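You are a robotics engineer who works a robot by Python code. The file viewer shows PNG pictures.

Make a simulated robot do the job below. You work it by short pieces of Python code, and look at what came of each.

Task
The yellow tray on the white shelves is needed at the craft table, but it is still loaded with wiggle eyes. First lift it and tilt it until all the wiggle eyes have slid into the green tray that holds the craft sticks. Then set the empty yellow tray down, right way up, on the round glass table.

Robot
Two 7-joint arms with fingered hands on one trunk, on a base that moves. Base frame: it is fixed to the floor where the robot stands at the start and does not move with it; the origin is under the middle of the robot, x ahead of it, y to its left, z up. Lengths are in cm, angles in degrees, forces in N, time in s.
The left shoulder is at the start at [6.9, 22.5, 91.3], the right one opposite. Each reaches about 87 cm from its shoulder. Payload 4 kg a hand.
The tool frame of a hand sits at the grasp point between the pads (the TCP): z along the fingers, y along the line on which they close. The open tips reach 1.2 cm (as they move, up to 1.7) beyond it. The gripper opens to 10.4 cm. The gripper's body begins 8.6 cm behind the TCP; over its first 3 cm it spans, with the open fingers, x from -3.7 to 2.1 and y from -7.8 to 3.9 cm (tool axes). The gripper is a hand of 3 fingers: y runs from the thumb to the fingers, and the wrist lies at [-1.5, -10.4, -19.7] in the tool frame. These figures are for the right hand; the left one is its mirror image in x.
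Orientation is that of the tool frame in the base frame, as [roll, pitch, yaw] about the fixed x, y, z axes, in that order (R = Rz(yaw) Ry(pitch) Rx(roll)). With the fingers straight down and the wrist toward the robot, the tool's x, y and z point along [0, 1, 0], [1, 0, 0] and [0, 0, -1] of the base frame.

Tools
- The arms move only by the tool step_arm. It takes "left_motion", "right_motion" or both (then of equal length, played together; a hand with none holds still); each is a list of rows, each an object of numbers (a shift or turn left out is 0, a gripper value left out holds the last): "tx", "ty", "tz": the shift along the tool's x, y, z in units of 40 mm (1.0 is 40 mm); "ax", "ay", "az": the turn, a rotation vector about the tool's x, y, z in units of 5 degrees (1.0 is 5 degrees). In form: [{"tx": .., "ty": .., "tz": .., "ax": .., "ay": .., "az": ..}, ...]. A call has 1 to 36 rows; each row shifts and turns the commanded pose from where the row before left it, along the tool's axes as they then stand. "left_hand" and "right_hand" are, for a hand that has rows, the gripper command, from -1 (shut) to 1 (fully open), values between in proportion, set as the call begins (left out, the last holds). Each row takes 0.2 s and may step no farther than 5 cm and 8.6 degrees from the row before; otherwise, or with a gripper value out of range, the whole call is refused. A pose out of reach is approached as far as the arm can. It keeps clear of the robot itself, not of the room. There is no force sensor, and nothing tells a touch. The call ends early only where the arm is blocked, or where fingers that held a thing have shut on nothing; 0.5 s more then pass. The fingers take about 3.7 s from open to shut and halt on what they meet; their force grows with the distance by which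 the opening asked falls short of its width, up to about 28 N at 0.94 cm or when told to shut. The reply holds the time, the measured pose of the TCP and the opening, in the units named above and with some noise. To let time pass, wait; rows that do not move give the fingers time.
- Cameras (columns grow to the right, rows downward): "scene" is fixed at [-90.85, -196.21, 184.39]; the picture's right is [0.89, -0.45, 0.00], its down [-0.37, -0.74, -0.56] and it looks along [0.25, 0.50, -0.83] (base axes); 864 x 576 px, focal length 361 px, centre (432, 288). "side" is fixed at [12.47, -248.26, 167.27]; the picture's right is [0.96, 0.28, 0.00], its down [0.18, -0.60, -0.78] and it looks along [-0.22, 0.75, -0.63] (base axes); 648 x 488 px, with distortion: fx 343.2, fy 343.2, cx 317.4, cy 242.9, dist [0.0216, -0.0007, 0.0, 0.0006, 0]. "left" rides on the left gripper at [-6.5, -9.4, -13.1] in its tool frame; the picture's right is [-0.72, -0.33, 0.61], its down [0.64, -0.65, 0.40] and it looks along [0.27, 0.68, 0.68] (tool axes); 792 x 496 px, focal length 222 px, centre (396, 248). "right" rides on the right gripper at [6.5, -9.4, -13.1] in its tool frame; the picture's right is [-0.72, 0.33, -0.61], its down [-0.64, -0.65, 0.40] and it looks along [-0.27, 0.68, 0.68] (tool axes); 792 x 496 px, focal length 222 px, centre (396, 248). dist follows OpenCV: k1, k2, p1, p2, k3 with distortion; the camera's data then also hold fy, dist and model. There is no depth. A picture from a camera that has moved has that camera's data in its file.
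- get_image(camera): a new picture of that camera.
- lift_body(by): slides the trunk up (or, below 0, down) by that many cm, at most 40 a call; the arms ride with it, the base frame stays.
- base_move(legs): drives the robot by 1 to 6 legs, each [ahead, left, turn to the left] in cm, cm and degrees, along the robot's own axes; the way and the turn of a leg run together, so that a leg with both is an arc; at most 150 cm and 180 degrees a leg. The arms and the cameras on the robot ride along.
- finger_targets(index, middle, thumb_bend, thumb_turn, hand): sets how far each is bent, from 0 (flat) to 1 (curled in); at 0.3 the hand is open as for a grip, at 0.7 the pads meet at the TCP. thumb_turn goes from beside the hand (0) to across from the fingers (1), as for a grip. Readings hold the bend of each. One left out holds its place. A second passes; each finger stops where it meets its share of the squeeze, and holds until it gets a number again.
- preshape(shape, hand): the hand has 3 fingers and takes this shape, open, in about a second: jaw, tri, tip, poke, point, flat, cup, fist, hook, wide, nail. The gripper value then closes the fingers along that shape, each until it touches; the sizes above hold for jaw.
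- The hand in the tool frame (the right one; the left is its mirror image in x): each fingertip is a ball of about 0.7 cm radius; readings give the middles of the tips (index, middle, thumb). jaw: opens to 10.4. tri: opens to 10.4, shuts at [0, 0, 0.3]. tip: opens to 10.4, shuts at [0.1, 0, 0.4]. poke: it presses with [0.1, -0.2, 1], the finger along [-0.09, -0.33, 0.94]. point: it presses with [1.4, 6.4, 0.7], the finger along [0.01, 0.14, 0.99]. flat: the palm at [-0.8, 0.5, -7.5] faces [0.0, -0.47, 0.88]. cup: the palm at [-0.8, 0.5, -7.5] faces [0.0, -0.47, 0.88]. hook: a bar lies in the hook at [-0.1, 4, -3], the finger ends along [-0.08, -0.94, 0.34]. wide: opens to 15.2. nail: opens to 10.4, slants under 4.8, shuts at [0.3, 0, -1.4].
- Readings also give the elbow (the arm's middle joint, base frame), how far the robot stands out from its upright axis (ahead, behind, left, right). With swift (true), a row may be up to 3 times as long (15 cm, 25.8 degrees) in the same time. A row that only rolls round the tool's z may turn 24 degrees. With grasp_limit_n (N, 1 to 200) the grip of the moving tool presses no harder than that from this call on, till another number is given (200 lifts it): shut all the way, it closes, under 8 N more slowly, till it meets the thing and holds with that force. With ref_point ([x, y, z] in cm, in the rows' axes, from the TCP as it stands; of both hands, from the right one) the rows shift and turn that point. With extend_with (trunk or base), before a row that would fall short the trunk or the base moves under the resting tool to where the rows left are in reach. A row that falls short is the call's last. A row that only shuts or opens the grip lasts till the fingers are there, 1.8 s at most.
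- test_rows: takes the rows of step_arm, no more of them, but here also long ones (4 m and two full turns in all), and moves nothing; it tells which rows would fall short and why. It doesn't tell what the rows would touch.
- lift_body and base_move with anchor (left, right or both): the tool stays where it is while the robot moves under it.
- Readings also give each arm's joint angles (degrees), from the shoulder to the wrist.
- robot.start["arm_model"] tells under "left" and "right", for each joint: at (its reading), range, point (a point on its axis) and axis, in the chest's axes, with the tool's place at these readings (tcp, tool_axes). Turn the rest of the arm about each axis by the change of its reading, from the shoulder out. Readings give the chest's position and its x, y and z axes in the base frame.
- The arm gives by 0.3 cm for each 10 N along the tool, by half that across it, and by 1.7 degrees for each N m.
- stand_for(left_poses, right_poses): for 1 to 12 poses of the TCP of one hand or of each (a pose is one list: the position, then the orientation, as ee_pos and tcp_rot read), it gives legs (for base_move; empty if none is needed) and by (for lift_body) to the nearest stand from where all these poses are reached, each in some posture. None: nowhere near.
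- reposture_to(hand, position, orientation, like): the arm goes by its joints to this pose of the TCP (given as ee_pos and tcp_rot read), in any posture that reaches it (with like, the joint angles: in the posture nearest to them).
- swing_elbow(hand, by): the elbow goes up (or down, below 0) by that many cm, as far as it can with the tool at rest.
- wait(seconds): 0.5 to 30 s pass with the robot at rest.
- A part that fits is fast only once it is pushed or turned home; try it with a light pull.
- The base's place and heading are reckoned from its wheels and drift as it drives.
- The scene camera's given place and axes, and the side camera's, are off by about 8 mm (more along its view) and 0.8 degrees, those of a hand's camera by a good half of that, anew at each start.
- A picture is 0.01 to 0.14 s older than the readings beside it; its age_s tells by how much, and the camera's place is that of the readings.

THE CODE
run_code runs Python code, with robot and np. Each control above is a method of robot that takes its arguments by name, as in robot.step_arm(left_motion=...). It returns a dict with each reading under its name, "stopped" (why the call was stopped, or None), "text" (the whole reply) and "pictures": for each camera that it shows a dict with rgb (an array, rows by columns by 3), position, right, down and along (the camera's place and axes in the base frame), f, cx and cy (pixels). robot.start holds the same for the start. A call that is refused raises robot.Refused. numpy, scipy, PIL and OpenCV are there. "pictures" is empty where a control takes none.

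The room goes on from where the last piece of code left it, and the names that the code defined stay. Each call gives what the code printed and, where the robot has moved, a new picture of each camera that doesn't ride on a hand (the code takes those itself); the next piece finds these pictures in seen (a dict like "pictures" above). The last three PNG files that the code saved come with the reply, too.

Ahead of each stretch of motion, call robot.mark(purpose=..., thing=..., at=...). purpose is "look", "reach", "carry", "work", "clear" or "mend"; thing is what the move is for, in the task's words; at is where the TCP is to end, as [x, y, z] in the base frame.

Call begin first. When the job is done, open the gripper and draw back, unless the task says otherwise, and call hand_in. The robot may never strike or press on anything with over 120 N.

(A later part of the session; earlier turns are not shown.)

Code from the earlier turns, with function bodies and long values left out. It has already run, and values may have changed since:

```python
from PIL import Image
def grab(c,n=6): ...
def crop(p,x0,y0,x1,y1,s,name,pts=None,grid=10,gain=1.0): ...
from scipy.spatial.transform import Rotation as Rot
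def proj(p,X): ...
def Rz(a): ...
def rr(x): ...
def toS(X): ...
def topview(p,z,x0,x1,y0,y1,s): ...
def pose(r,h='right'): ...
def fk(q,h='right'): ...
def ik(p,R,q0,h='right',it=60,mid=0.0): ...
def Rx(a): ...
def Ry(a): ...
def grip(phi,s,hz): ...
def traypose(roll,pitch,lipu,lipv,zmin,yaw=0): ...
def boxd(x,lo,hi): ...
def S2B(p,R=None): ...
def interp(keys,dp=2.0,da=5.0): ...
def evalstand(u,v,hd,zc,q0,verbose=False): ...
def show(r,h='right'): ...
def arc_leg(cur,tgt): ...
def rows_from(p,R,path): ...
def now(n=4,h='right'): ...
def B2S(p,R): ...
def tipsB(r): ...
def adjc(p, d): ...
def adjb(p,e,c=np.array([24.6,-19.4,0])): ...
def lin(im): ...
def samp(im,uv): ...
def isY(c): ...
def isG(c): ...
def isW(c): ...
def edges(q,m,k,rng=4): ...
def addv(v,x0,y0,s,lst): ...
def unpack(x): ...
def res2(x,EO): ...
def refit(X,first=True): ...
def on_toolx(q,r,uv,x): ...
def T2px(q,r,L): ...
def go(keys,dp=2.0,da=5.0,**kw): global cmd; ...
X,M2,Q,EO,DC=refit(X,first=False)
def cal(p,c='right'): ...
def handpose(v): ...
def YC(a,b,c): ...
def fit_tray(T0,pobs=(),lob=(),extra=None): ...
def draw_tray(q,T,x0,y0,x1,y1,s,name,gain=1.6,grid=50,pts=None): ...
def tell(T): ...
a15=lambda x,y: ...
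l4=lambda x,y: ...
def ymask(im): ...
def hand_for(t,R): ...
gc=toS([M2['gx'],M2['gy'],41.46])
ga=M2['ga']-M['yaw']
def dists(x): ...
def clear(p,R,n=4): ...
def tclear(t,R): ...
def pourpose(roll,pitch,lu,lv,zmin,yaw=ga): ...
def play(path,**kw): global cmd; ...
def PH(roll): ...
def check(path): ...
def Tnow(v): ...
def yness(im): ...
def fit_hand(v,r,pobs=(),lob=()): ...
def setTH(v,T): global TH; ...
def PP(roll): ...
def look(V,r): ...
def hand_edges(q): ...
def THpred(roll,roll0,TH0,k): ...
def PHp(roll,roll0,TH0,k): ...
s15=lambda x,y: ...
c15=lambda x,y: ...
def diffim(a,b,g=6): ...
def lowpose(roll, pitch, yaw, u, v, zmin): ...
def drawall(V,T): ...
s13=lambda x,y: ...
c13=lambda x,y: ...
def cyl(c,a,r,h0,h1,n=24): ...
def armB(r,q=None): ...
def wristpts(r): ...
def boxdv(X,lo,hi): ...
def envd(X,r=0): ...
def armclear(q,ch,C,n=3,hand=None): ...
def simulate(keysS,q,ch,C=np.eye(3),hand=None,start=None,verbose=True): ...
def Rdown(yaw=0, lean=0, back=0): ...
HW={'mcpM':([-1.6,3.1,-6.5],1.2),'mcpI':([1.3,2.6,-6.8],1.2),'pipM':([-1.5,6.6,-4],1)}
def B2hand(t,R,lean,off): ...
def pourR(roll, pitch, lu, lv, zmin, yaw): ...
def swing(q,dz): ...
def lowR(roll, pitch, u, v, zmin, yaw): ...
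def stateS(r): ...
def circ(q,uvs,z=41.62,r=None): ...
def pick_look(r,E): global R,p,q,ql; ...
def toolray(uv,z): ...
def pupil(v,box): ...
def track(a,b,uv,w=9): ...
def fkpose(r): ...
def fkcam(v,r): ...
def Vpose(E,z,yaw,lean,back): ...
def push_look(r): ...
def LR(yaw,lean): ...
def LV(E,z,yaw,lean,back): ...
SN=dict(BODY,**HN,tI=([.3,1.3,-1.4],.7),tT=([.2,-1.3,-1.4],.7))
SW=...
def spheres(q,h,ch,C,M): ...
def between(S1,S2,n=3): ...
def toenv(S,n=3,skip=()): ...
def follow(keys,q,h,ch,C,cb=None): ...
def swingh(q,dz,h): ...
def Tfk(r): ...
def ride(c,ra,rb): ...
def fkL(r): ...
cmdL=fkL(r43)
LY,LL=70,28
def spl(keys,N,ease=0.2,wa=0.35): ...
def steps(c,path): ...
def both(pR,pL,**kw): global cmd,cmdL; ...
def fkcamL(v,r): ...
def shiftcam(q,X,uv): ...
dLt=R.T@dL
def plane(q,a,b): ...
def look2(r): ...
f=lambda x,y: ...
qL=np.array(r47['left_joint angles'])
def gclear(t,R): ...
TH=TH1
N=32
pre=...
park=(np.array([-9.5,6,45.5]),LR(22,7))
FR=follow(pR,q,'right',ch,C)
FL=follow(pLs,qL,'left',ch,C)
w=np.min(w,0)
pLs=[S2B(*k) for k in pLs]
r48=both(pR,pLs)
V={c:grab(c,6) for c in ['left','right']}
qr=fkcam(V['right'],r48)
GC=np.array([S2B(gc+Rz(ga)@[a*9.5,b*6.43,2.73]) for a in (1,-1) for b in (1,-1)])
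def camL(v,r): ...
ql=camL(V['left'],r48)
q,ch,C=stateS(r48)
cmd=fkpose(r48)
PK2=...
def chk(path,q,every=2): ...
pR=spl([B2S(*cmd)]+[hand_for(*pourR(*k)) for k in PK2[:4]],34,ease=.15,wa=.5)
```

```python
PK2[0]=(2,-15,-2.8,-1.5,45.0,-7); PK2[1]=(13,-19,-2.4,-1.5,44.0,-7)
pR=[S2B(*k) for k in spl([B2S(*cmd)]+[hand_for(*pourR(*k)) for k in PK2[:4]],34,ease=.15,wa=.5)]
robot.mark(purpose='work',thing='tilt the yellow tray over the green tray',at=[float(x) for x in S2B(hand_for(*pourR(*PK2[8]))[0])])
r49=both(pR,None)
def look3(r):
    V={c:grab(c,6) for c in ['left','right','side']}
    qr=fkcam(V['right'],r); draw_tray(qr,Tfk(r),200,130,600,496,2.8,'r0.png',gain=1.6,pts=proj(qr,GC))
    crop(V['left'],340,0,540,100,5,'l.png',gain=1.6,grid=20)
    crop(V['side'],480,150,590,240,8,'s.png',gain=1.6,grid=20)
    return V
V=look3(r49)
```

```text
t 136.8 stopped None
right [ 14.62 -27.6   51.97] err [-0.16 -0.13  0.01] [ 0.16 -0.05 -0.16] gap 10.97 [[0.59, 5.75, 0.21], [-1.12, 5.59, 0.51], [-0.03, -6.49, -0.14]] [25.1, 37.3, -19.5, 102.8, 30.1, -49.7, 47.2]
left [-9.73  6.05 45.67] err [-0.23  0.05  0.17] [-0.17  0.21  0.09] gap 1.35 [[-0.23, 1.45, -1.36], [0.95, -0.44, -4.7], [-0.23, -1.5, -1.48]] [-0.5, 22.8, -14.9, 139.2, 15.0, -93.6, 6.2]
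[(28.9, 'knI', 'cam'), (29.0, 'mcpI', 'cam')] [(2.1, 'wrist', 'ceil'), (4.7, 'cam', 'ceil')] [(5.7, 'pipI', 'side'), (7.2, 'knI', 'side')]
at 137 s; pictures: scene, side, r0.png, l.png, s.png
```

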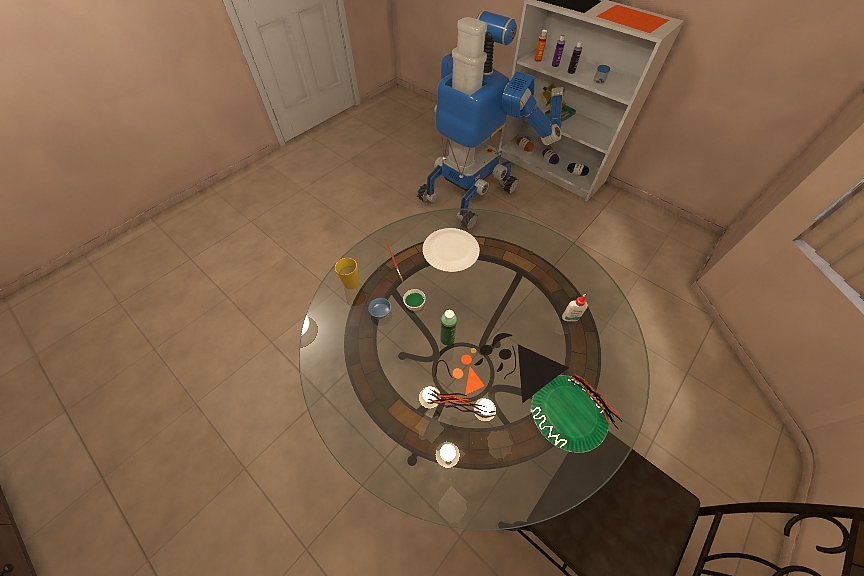

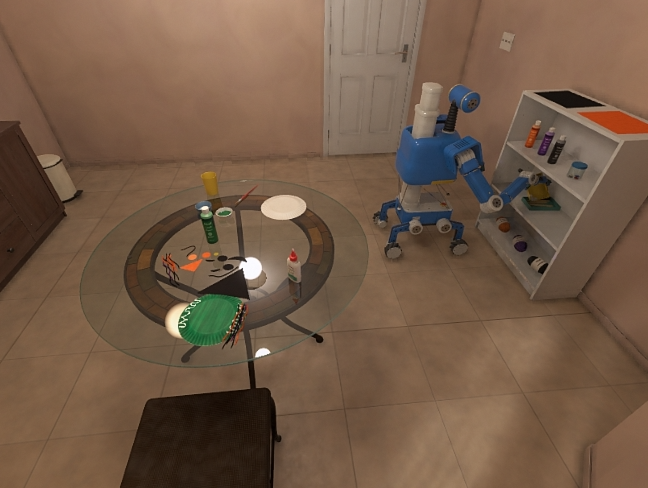

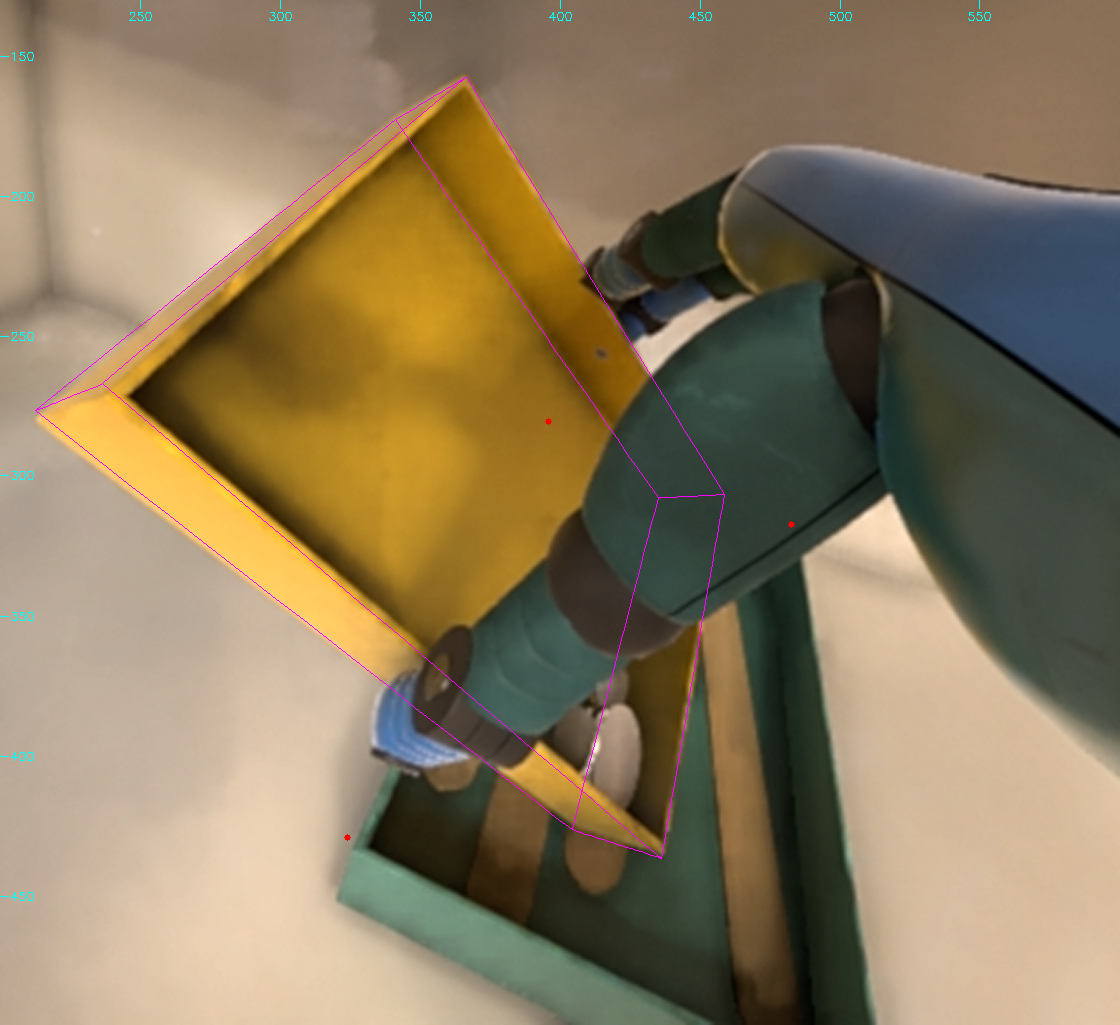

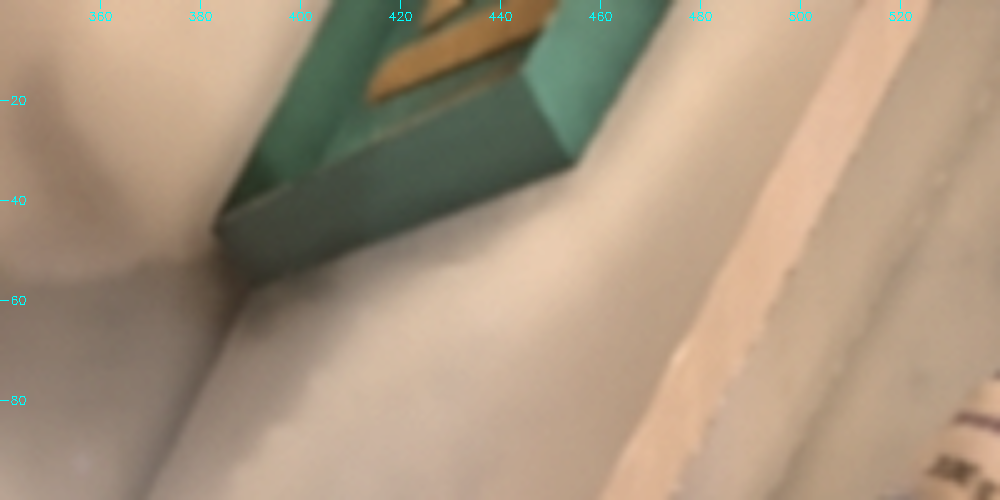

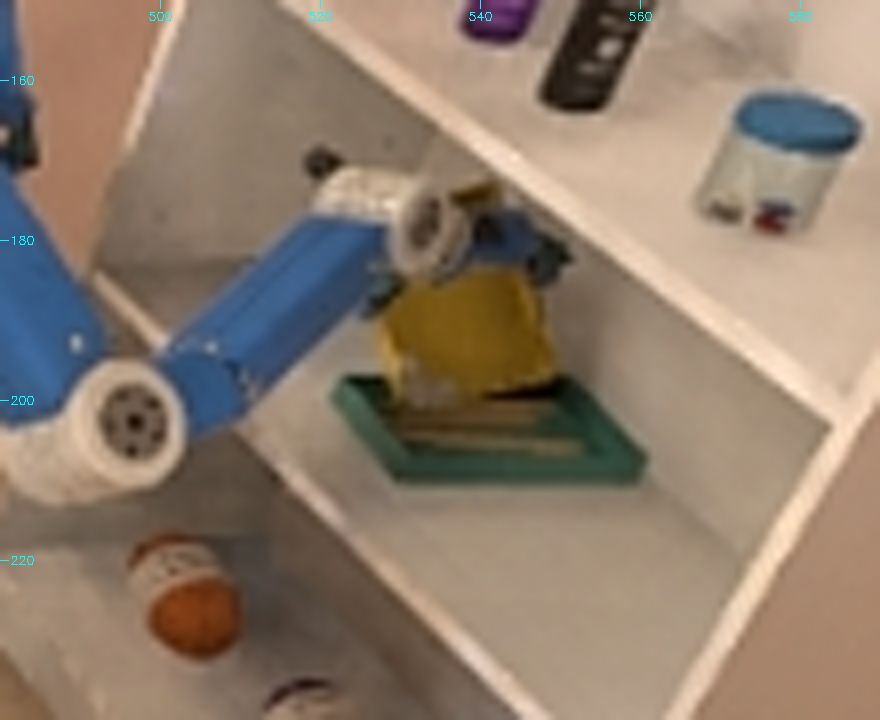

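```python
q,ch,C=stateS(r49)
pR=spl([B2S(*cmd)]+[hand_for(*pourR(*k)) for k in PK2[4:8]],32,ease=.12,wa=.5)
F=follow(pR,q,'right',ch,C); m=min(armclear(f_[-1][0],ch,C,1,HW)[0] for f_ in F); print(m,steps(B2S(*cmd),pR)); chk(pR,q,6)
if m[0]>1.5:
    r50=both([S2B(*k) for k in pR],None); V=look3(r50)
```

```text
(2.9, 'wrist', 'ceil') (np.float64(0.34157718765872463), np.float64(2.5824671039092233))
0 [ 46. -19.  -7.] [ 25.  37. -20. 102.  31. -49.  47.] [(2.9, 'wrist', 'ceil'), (3.6, 'wr2', 'ceil')] 2.2 1.8
6 [ 59. -14.  -7.] [ 25.  40. -17.  96.  53. -42.  40.] [(3.7, 'cam', 'ceil'), (4.5, 'wrist', 'ceil')] 2.2 1.8
12 [73. -9. -7.] [ 25.  40. -15.  87.  79. -39.  25.] [(4.0, 'cam', 'ceil'), (5.4, 'pipM', 'back')] 2.2 1.7
18 [86. -2. -7.] [ 26.  35.  -9.  75.  97. -44.  13.] [(4.3, 'pipM', 'back'), (5.5, 'cam', 'ceil')] 2.5 1.9
24 [100.   4.  -7.] [ 28.  31.  -3.  64. 108. -50.   9.] [(3.4, 'pipM', 'back'), (5.7, 'pipM', 'green')] 2.4 1.9
30 [111.  11.  -7.] [ 29.  28.   0.  57. 114. -53.  12.] [(3.0, 'pipM', 'back'), (4.4, 'pipM', 'green')] 2.1 2.0
31 [112.  11.  -7.] [ 29.  28.   1.  57. 114. -53.  12.] [(3.0, 'pipM', 'back'), (4.4, 'pipM', 'green')] 2.1 2.0
t 143.5 stopped None
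right [ 18.11 -34.78  52.39] err [-0.11 -0.24 -0.22] [ 0.04 -0.19  0.08] gap 10.97 [[0.59, 5.75, 0.21], [-1.12, 5.59, 0.51], [-0.03, -6.49, -0.14]] [29.1, 28.1, 1.3, 57.1, 113.7, -54.0, 11.9]
left [-9.62  6.   45.46] err [-0.12 -0.   -0.04] [-0.09  0.2   0.1 ] gap 1.35 [[-0.23, 1.45, -1.36], [0.95, -0.44, -4.7], [-0.23, -1.5, -1.48]] [-0.6, 22.8, -14.9, 139.1, 14.9, -93.4, 6.1]
[(39.6, 'pipI', 'tT'), (39.8, 'knI', 'tT')] [(2.7, 'tI', 'back'), (3.3, 'pipI', 'back')] [(5.6, 'pipI', 'side'), (7.0, 'knI', 'side')]
at 144 s; pictures: scene, side, r0.png, l.png, s.png
```

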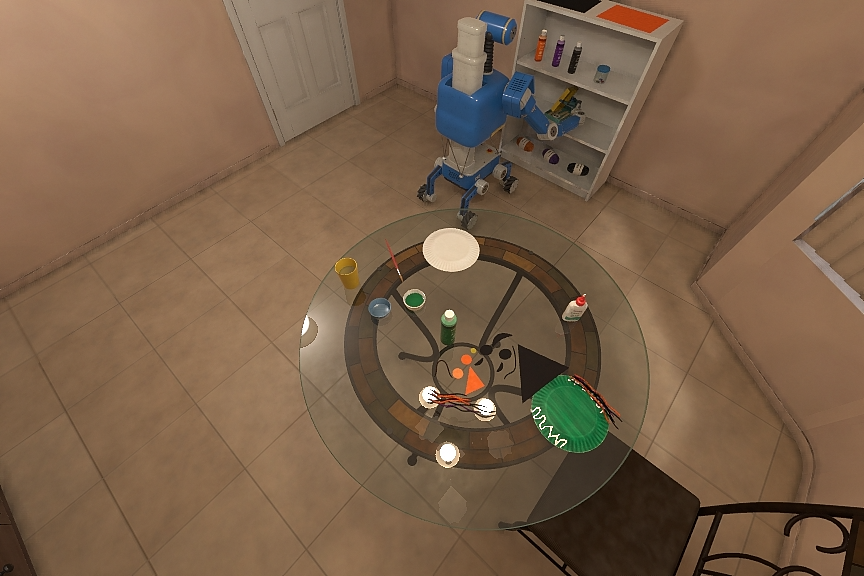

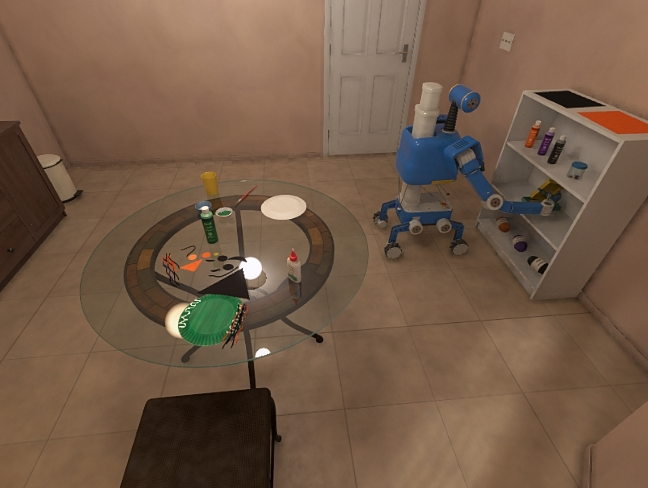

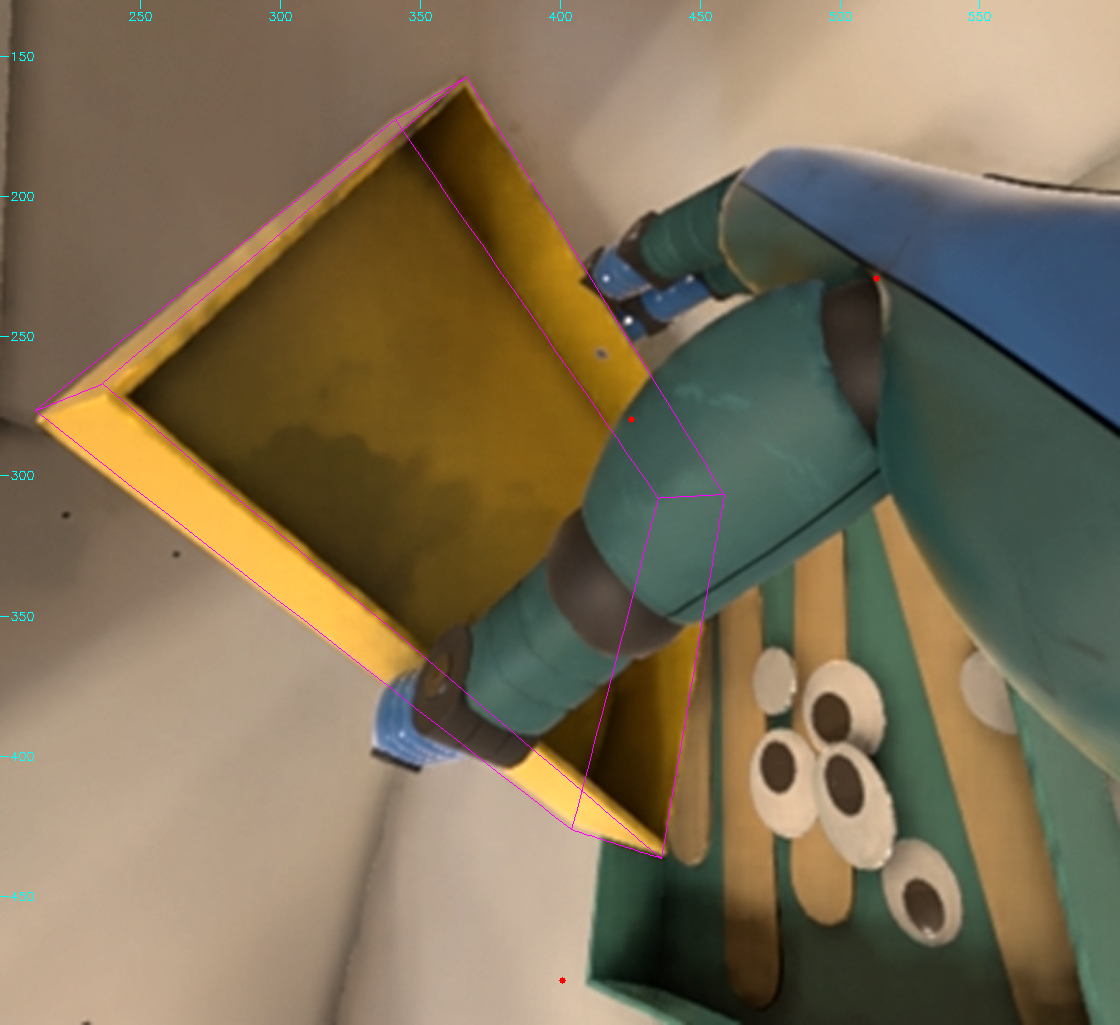

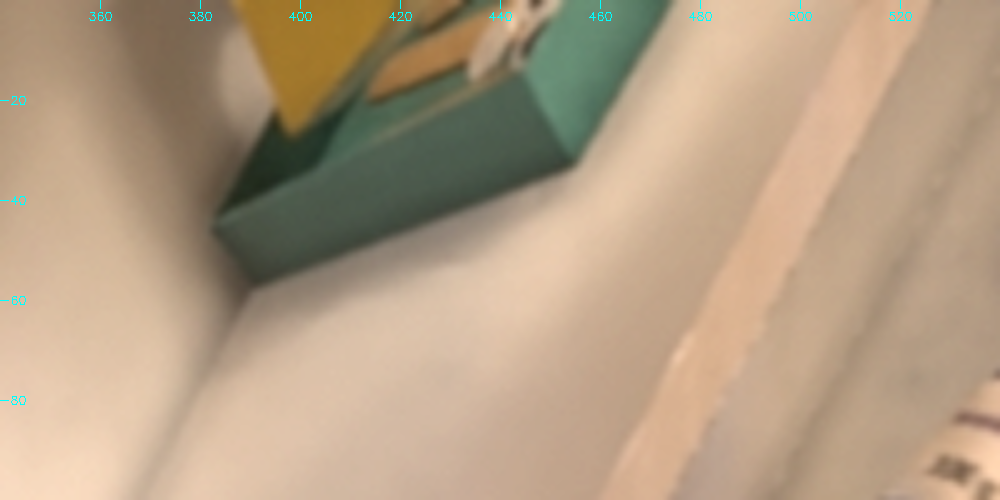

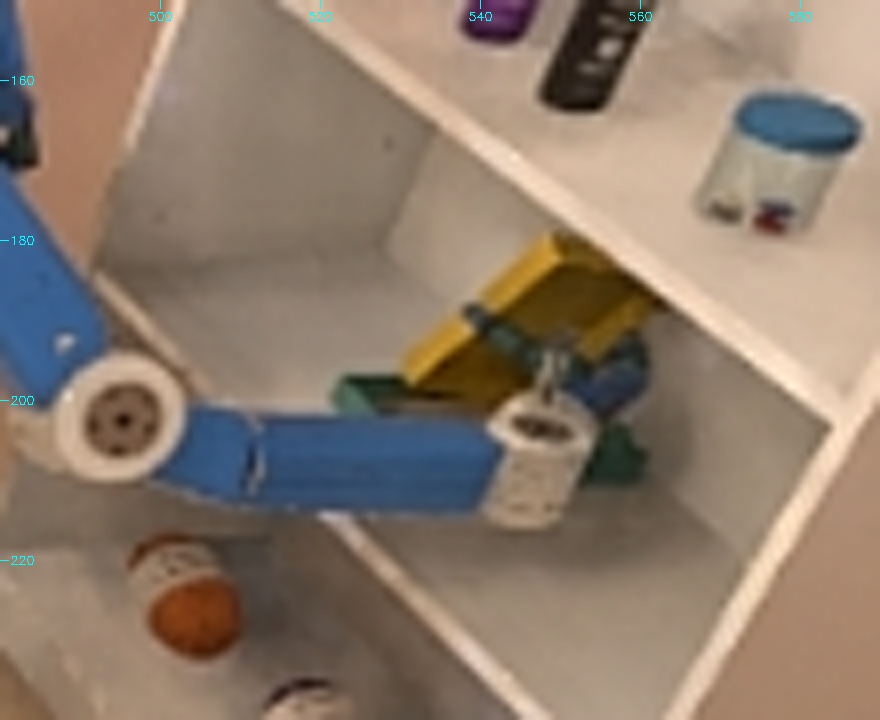

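```python
crop(V['right'],400,300,640,496,5,'r1.png',gain=1.7,grid=20)
q,ch,C=stateS(r50)
OUT=[lowR(102,5,15.3,-33,45.2,-7),lowR(86,-2,9,-35,45.5,-7),lowR(60,-7,1,-41,45,-5),lowR(28,-3,-7,-48,44.2,-2),(np.array([-11.3,-42,43.5]),np.eye(3))]
pR=spl([B2S(*cmd)]+[hand_for(*k) for k in OUT],26,ease=.15,wa=.4); chk(pR,q,1); print(steps(B2S(*cmd),pR))
pR=[S2B(*k) for k in pR]
print(robot.test_rows(right_motion=rows_from(*cmd,pR))['text'])
sc=dict(Q['scene'],rgb=grab('scene',4)['rgb'])
Image.fromarray(topview(sc,0,-100,140,-220,80,3.5)).save('floor.png')
Image.fromarray(topview(sc,76.14,-115,10,-215,-85,7)).save('table.png')
```

```text
0 [111.  10.  -7.] [ 29.  29.   1.  59. 113. -53.  13.] [(3.0, 'pipM', 'back'), (4.8, 'pipM', 'green')] 2.2 2.3
1 [108.   8.  -7.] [ 28.  30.  -0.  62. 111. -52.  13.] [(3.3, 'pipM', 'back'), (5.7, 'pipM', 'green')] 2.5 2.8
2 [104.   6.  -7.] [ 27.  31.  -1.  66. 109. -51.  14.] [(3.9, 'pipM', 'back'), (6.3, 'cam', 'ceil')] 2.9 3.5
3 [100.   4.  -7.] [ 25.  33.  -3.  71. 106. -50.  15.] [(4.9, 'pipM', 'back'), (5.4, 'cam', 'ceil')] 2.3 3.8
4 [96.  2. -7.] [ 22.  35.  -3.  78. 104. -48.  16.] [(4.7, 'cam', 'ceil'), (6.5, 'pipM', 'back')] 1.7 4.0
5 [92.  0. -7.] [ 19.  38.  -4.  85. 100. -46.  19.] [(4.1, 'cam', 'ceil'), (6.3, 'lens', 'ceil')] 1.6 4.2
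6 [88. -1. -7.] [ 15.  41.  -5.  91.  97. -44.  21.] [(4.0, 'cam', 'ceil'), (5.9, 'lens', 'ceil')] 1.5 4.1
7 [84. -3. -7.] [ 13.  44.  -5.  96.  93. -43.  24.] [(4.5, 'cam', 'ceil'), (5.9, 'lens', 'ceil')] 1.4 3.9
8 [79. -4. -7.] [ 10.  47.  -6. 101.  89. -42.  27.] [(5.4, 'cam', 'ceil'), (6.5, 'lens', 'ceil')] 1.4 3.7
9 [74. -5. -6.] [  8.  50.  -6. 106.  85. -41.  30.] [(6.6, 'cam', 'ceil'), (7.3, 'lens', 'ceil')] 1.5 3.6
10 [69. -6. -6.] [  6.  53.  -5. 110.  80. -41.  34.] [(7.6, 'mount', 'ceil'), (7.8, 'cam', 'ceil')] 1.7 3.6
11 [64. -7. -5.] [  4.  56.  -5. 114.  76. -42.  37.] [(7.8, 'mount', 'ceil'), (8.5, 'wrist', 'ceil')] 1.9 3.8
12 [60. -7. -5.] [  2.  59.  -4. 117.  71. -44.  39.] [(7.8, 'mount', 'ceil'), (8.8, 'wrist', 'ceil')] 2.2 4.0
13 [55. -7. -4.] [  0.  61.  -3. 121.  67. -45.  42.] [(8.0, 'mount', 'ceil'), (9.4, 'wrist', 'ceil')] 3.0 4.1
14 [50. -7. -4.] [ -1.  63.  -3. 123.  64. -48.  44.] [(8.5, 'mount', 'ceil'), (10.1, 'wrist', 'ceil')] 4.4 4.2
15 [45. -6. -3.] [ -3.  65.  -3. 126.  60. -50.  46.] [(9.1, 'mount', 'ceil'), (10.8, 'wrist', 'ceil')] 5.9 4.1
16 [40. -5. -3.] [ -3.  67.  -3. 128.  57. -53.  47.] [(9.8, 'mount', 'ceil'), (11.3, 'pipM', 'green')] 7.1 3.9
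17 [35. -4. -2.] [ -4.  68.  -4. 130.  53. -56.  48.] [(10.6, 'mount', 'ceil'), (11.3, 'pipM', 'green')] 8.1 3.6
18 [30. -3. -2.] [ -4.  70.  -5. 132.  49. -60.  49.] [(11.3, 'pipM', 'green'), (11.4, 'mount', 'ceil')] 9.0 3.5
19 [25. -3. -2.] [ -4.  70.  -7. 134.  44. -63.  51.] [(10.9, 'pipM', 'board'), (11.3, 'pipM', 'green')] 9.7 3.7
20 [19. -2. -1.] [ -3.  71. -10. 136.  40. -67.  51.] [(10.2, 'pipM', 'board'), (11.4, 'pipM', 'green')] 10.3 4.2
21 [14. -1. -1.] [ -2.  71. -14. 138.  35. -71.  52.] [(9.6, 'pipM', 'board'), (11.4, 'pipM', 'green')] 10.9 4.7
22 [ 9. -1. -1.] [  0.  70. -18. 139.  29. -76.  52.] [(8.9, 'pipM', 'board'), (11.5, 'pipM', 'green')] 11.6 5.3
23 [ 4. -0. -0.] [  2.  69. -22. 140.  25. -80.  51.] [(8.3, 'pipM', 'board'), (11.5, 'pipM', 'green')] 12.1 5.7
24 [ 2. -0. -0.] [  3.  69. -25. 140.  22. -82.  51.] [(8.0, 'pipM', 'board'), (11.5, 'pipM', 'green')] 12.5 6.0
25 [-0.  0.  0.] [  3.  68. -26. 140.  20. -83.  50.] [(7.8, 'pipM', 'board'), (11.4, 'mcpI', 'board')] 12.7 6.1
(np.float64(1.975237845218691), np.float64(5.396083146914853))
every row is in reach
right fingertips at the last pose, as now bent (base frame): [[82.6, -33.9, 44.4], [83.0, -35.6, 44.6], [71.3, -38.9, 44.9]]
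at 144 s; pictures: scene, side, r1.png, floor.png, table.png
```

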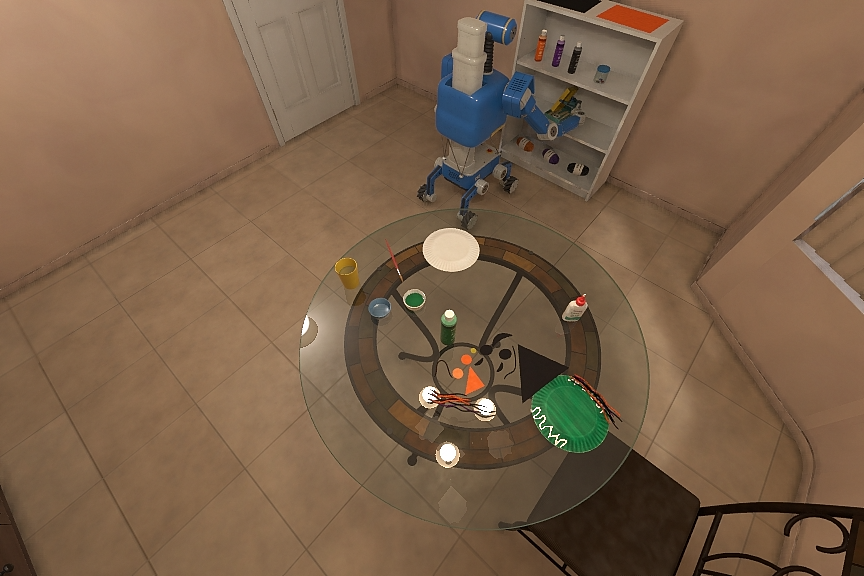

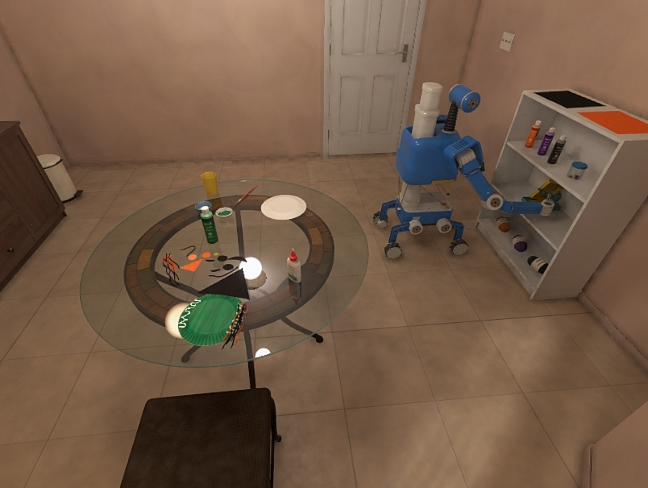

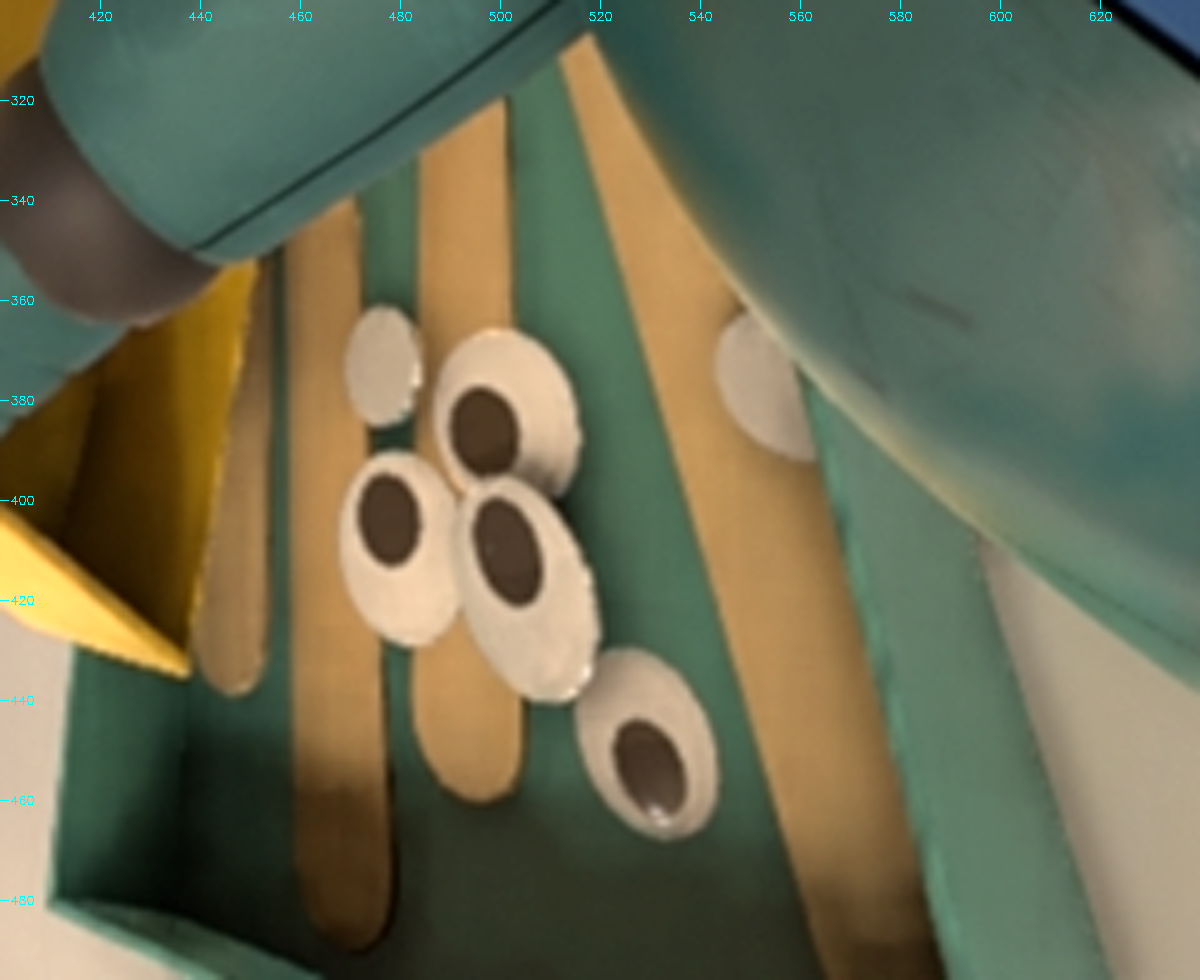

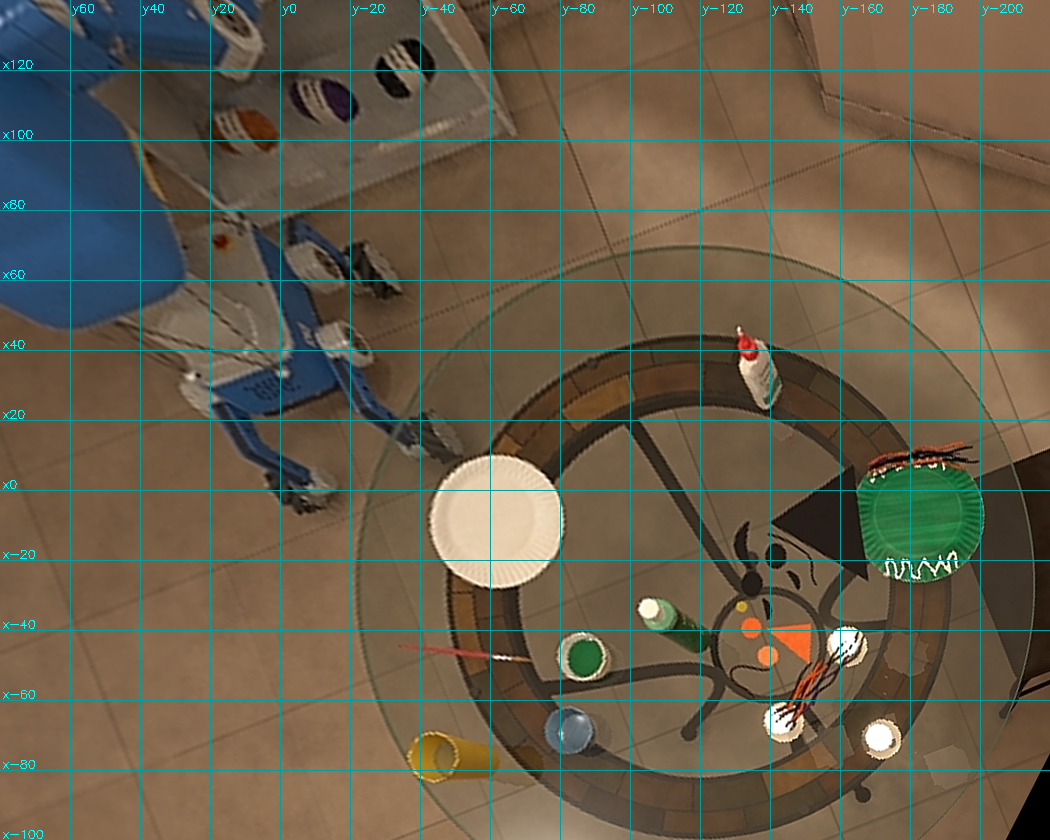

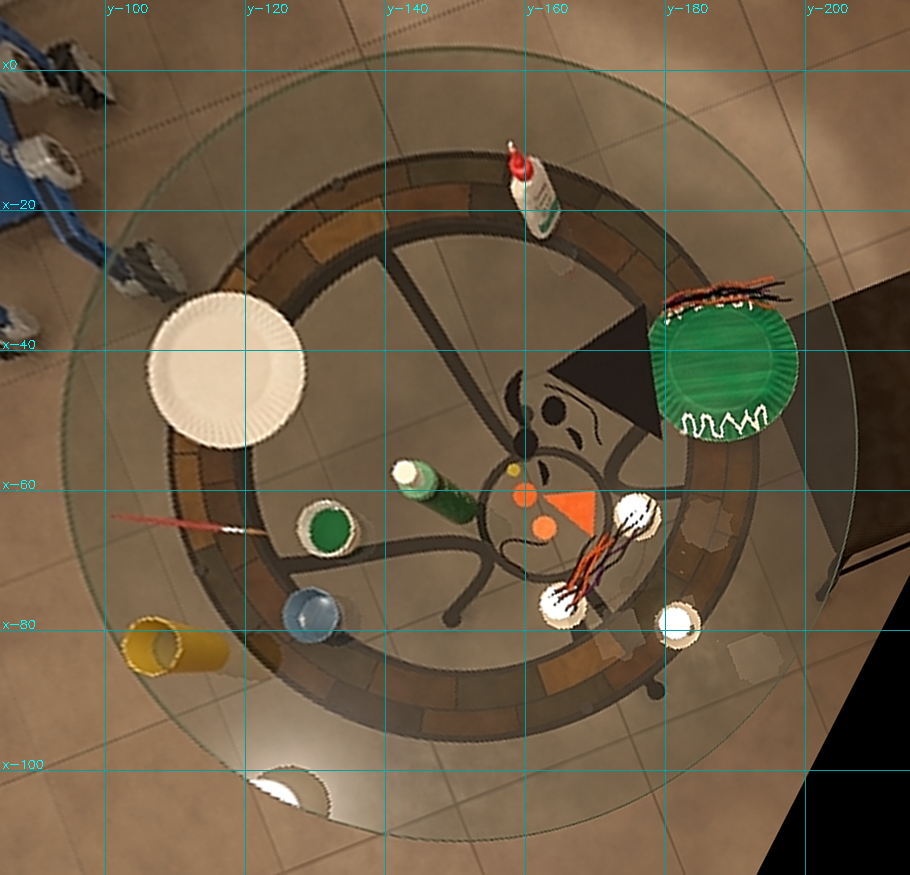

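```python
SPOT=np.array([-17.5,-131.,76.14])
robot.mark(purpose='carry',thing='empty yellow tray, to the round glass table',at=[-17.5,-131.0,77.7])
r51=both(pR,None)
V={c:grab(c,8) for c in ['left','right','side']}
qr=fkcam(V['right'],r51); draw_tray(qr,Tfk(r51),0,0,792,496,1.7,'r0.png',gain=1.5,pts=proj(qr,GC))
crop(V['right'],300,70,440,190,8,'r1.png',gain=1.7,grid=20)
crop(V['left'],300,0,700,300,3,'l.png',gain=1.5,grid=50);
```

```text
t 149.7 stopped None
right [-10.89 -42.11  44.87] err [-0.16 -0.13 -0.15] [-0.1   0.09 -0.32] gap 10.97 [[0.59, 5.75, 0.21], [-0.92, 5.68, 0.45], [0.05, -6.49, -0.12]] [2.7, 67.9, -25.8, 140.0, 19.7, -83.7, 50.3]
left [-9.66  5.95 45.49] err [-0.16 -0.05 -0.01] [-0.09  0.2   0.03] gap 1.35 [[-0.23, 1.45, -1.36], [0.95, -0.44, -4.7], [-0.23, -1.5, -1.48]] [-0.5, 22.8, -14.9, 139.1, 15.0, -93.5, 6.1]
[(27.5, 'cam', 'cam'), (28.8, 'lens', 'cam')] [(4.8, 'tI', 'board'), (5.2, 'tM', 'board')] [(5.6, 'pipI', 'side'), (7.1, 'knI', 'side')]
at 150 s; pictures: scene, side, r0.png, r1.png, l.png
```

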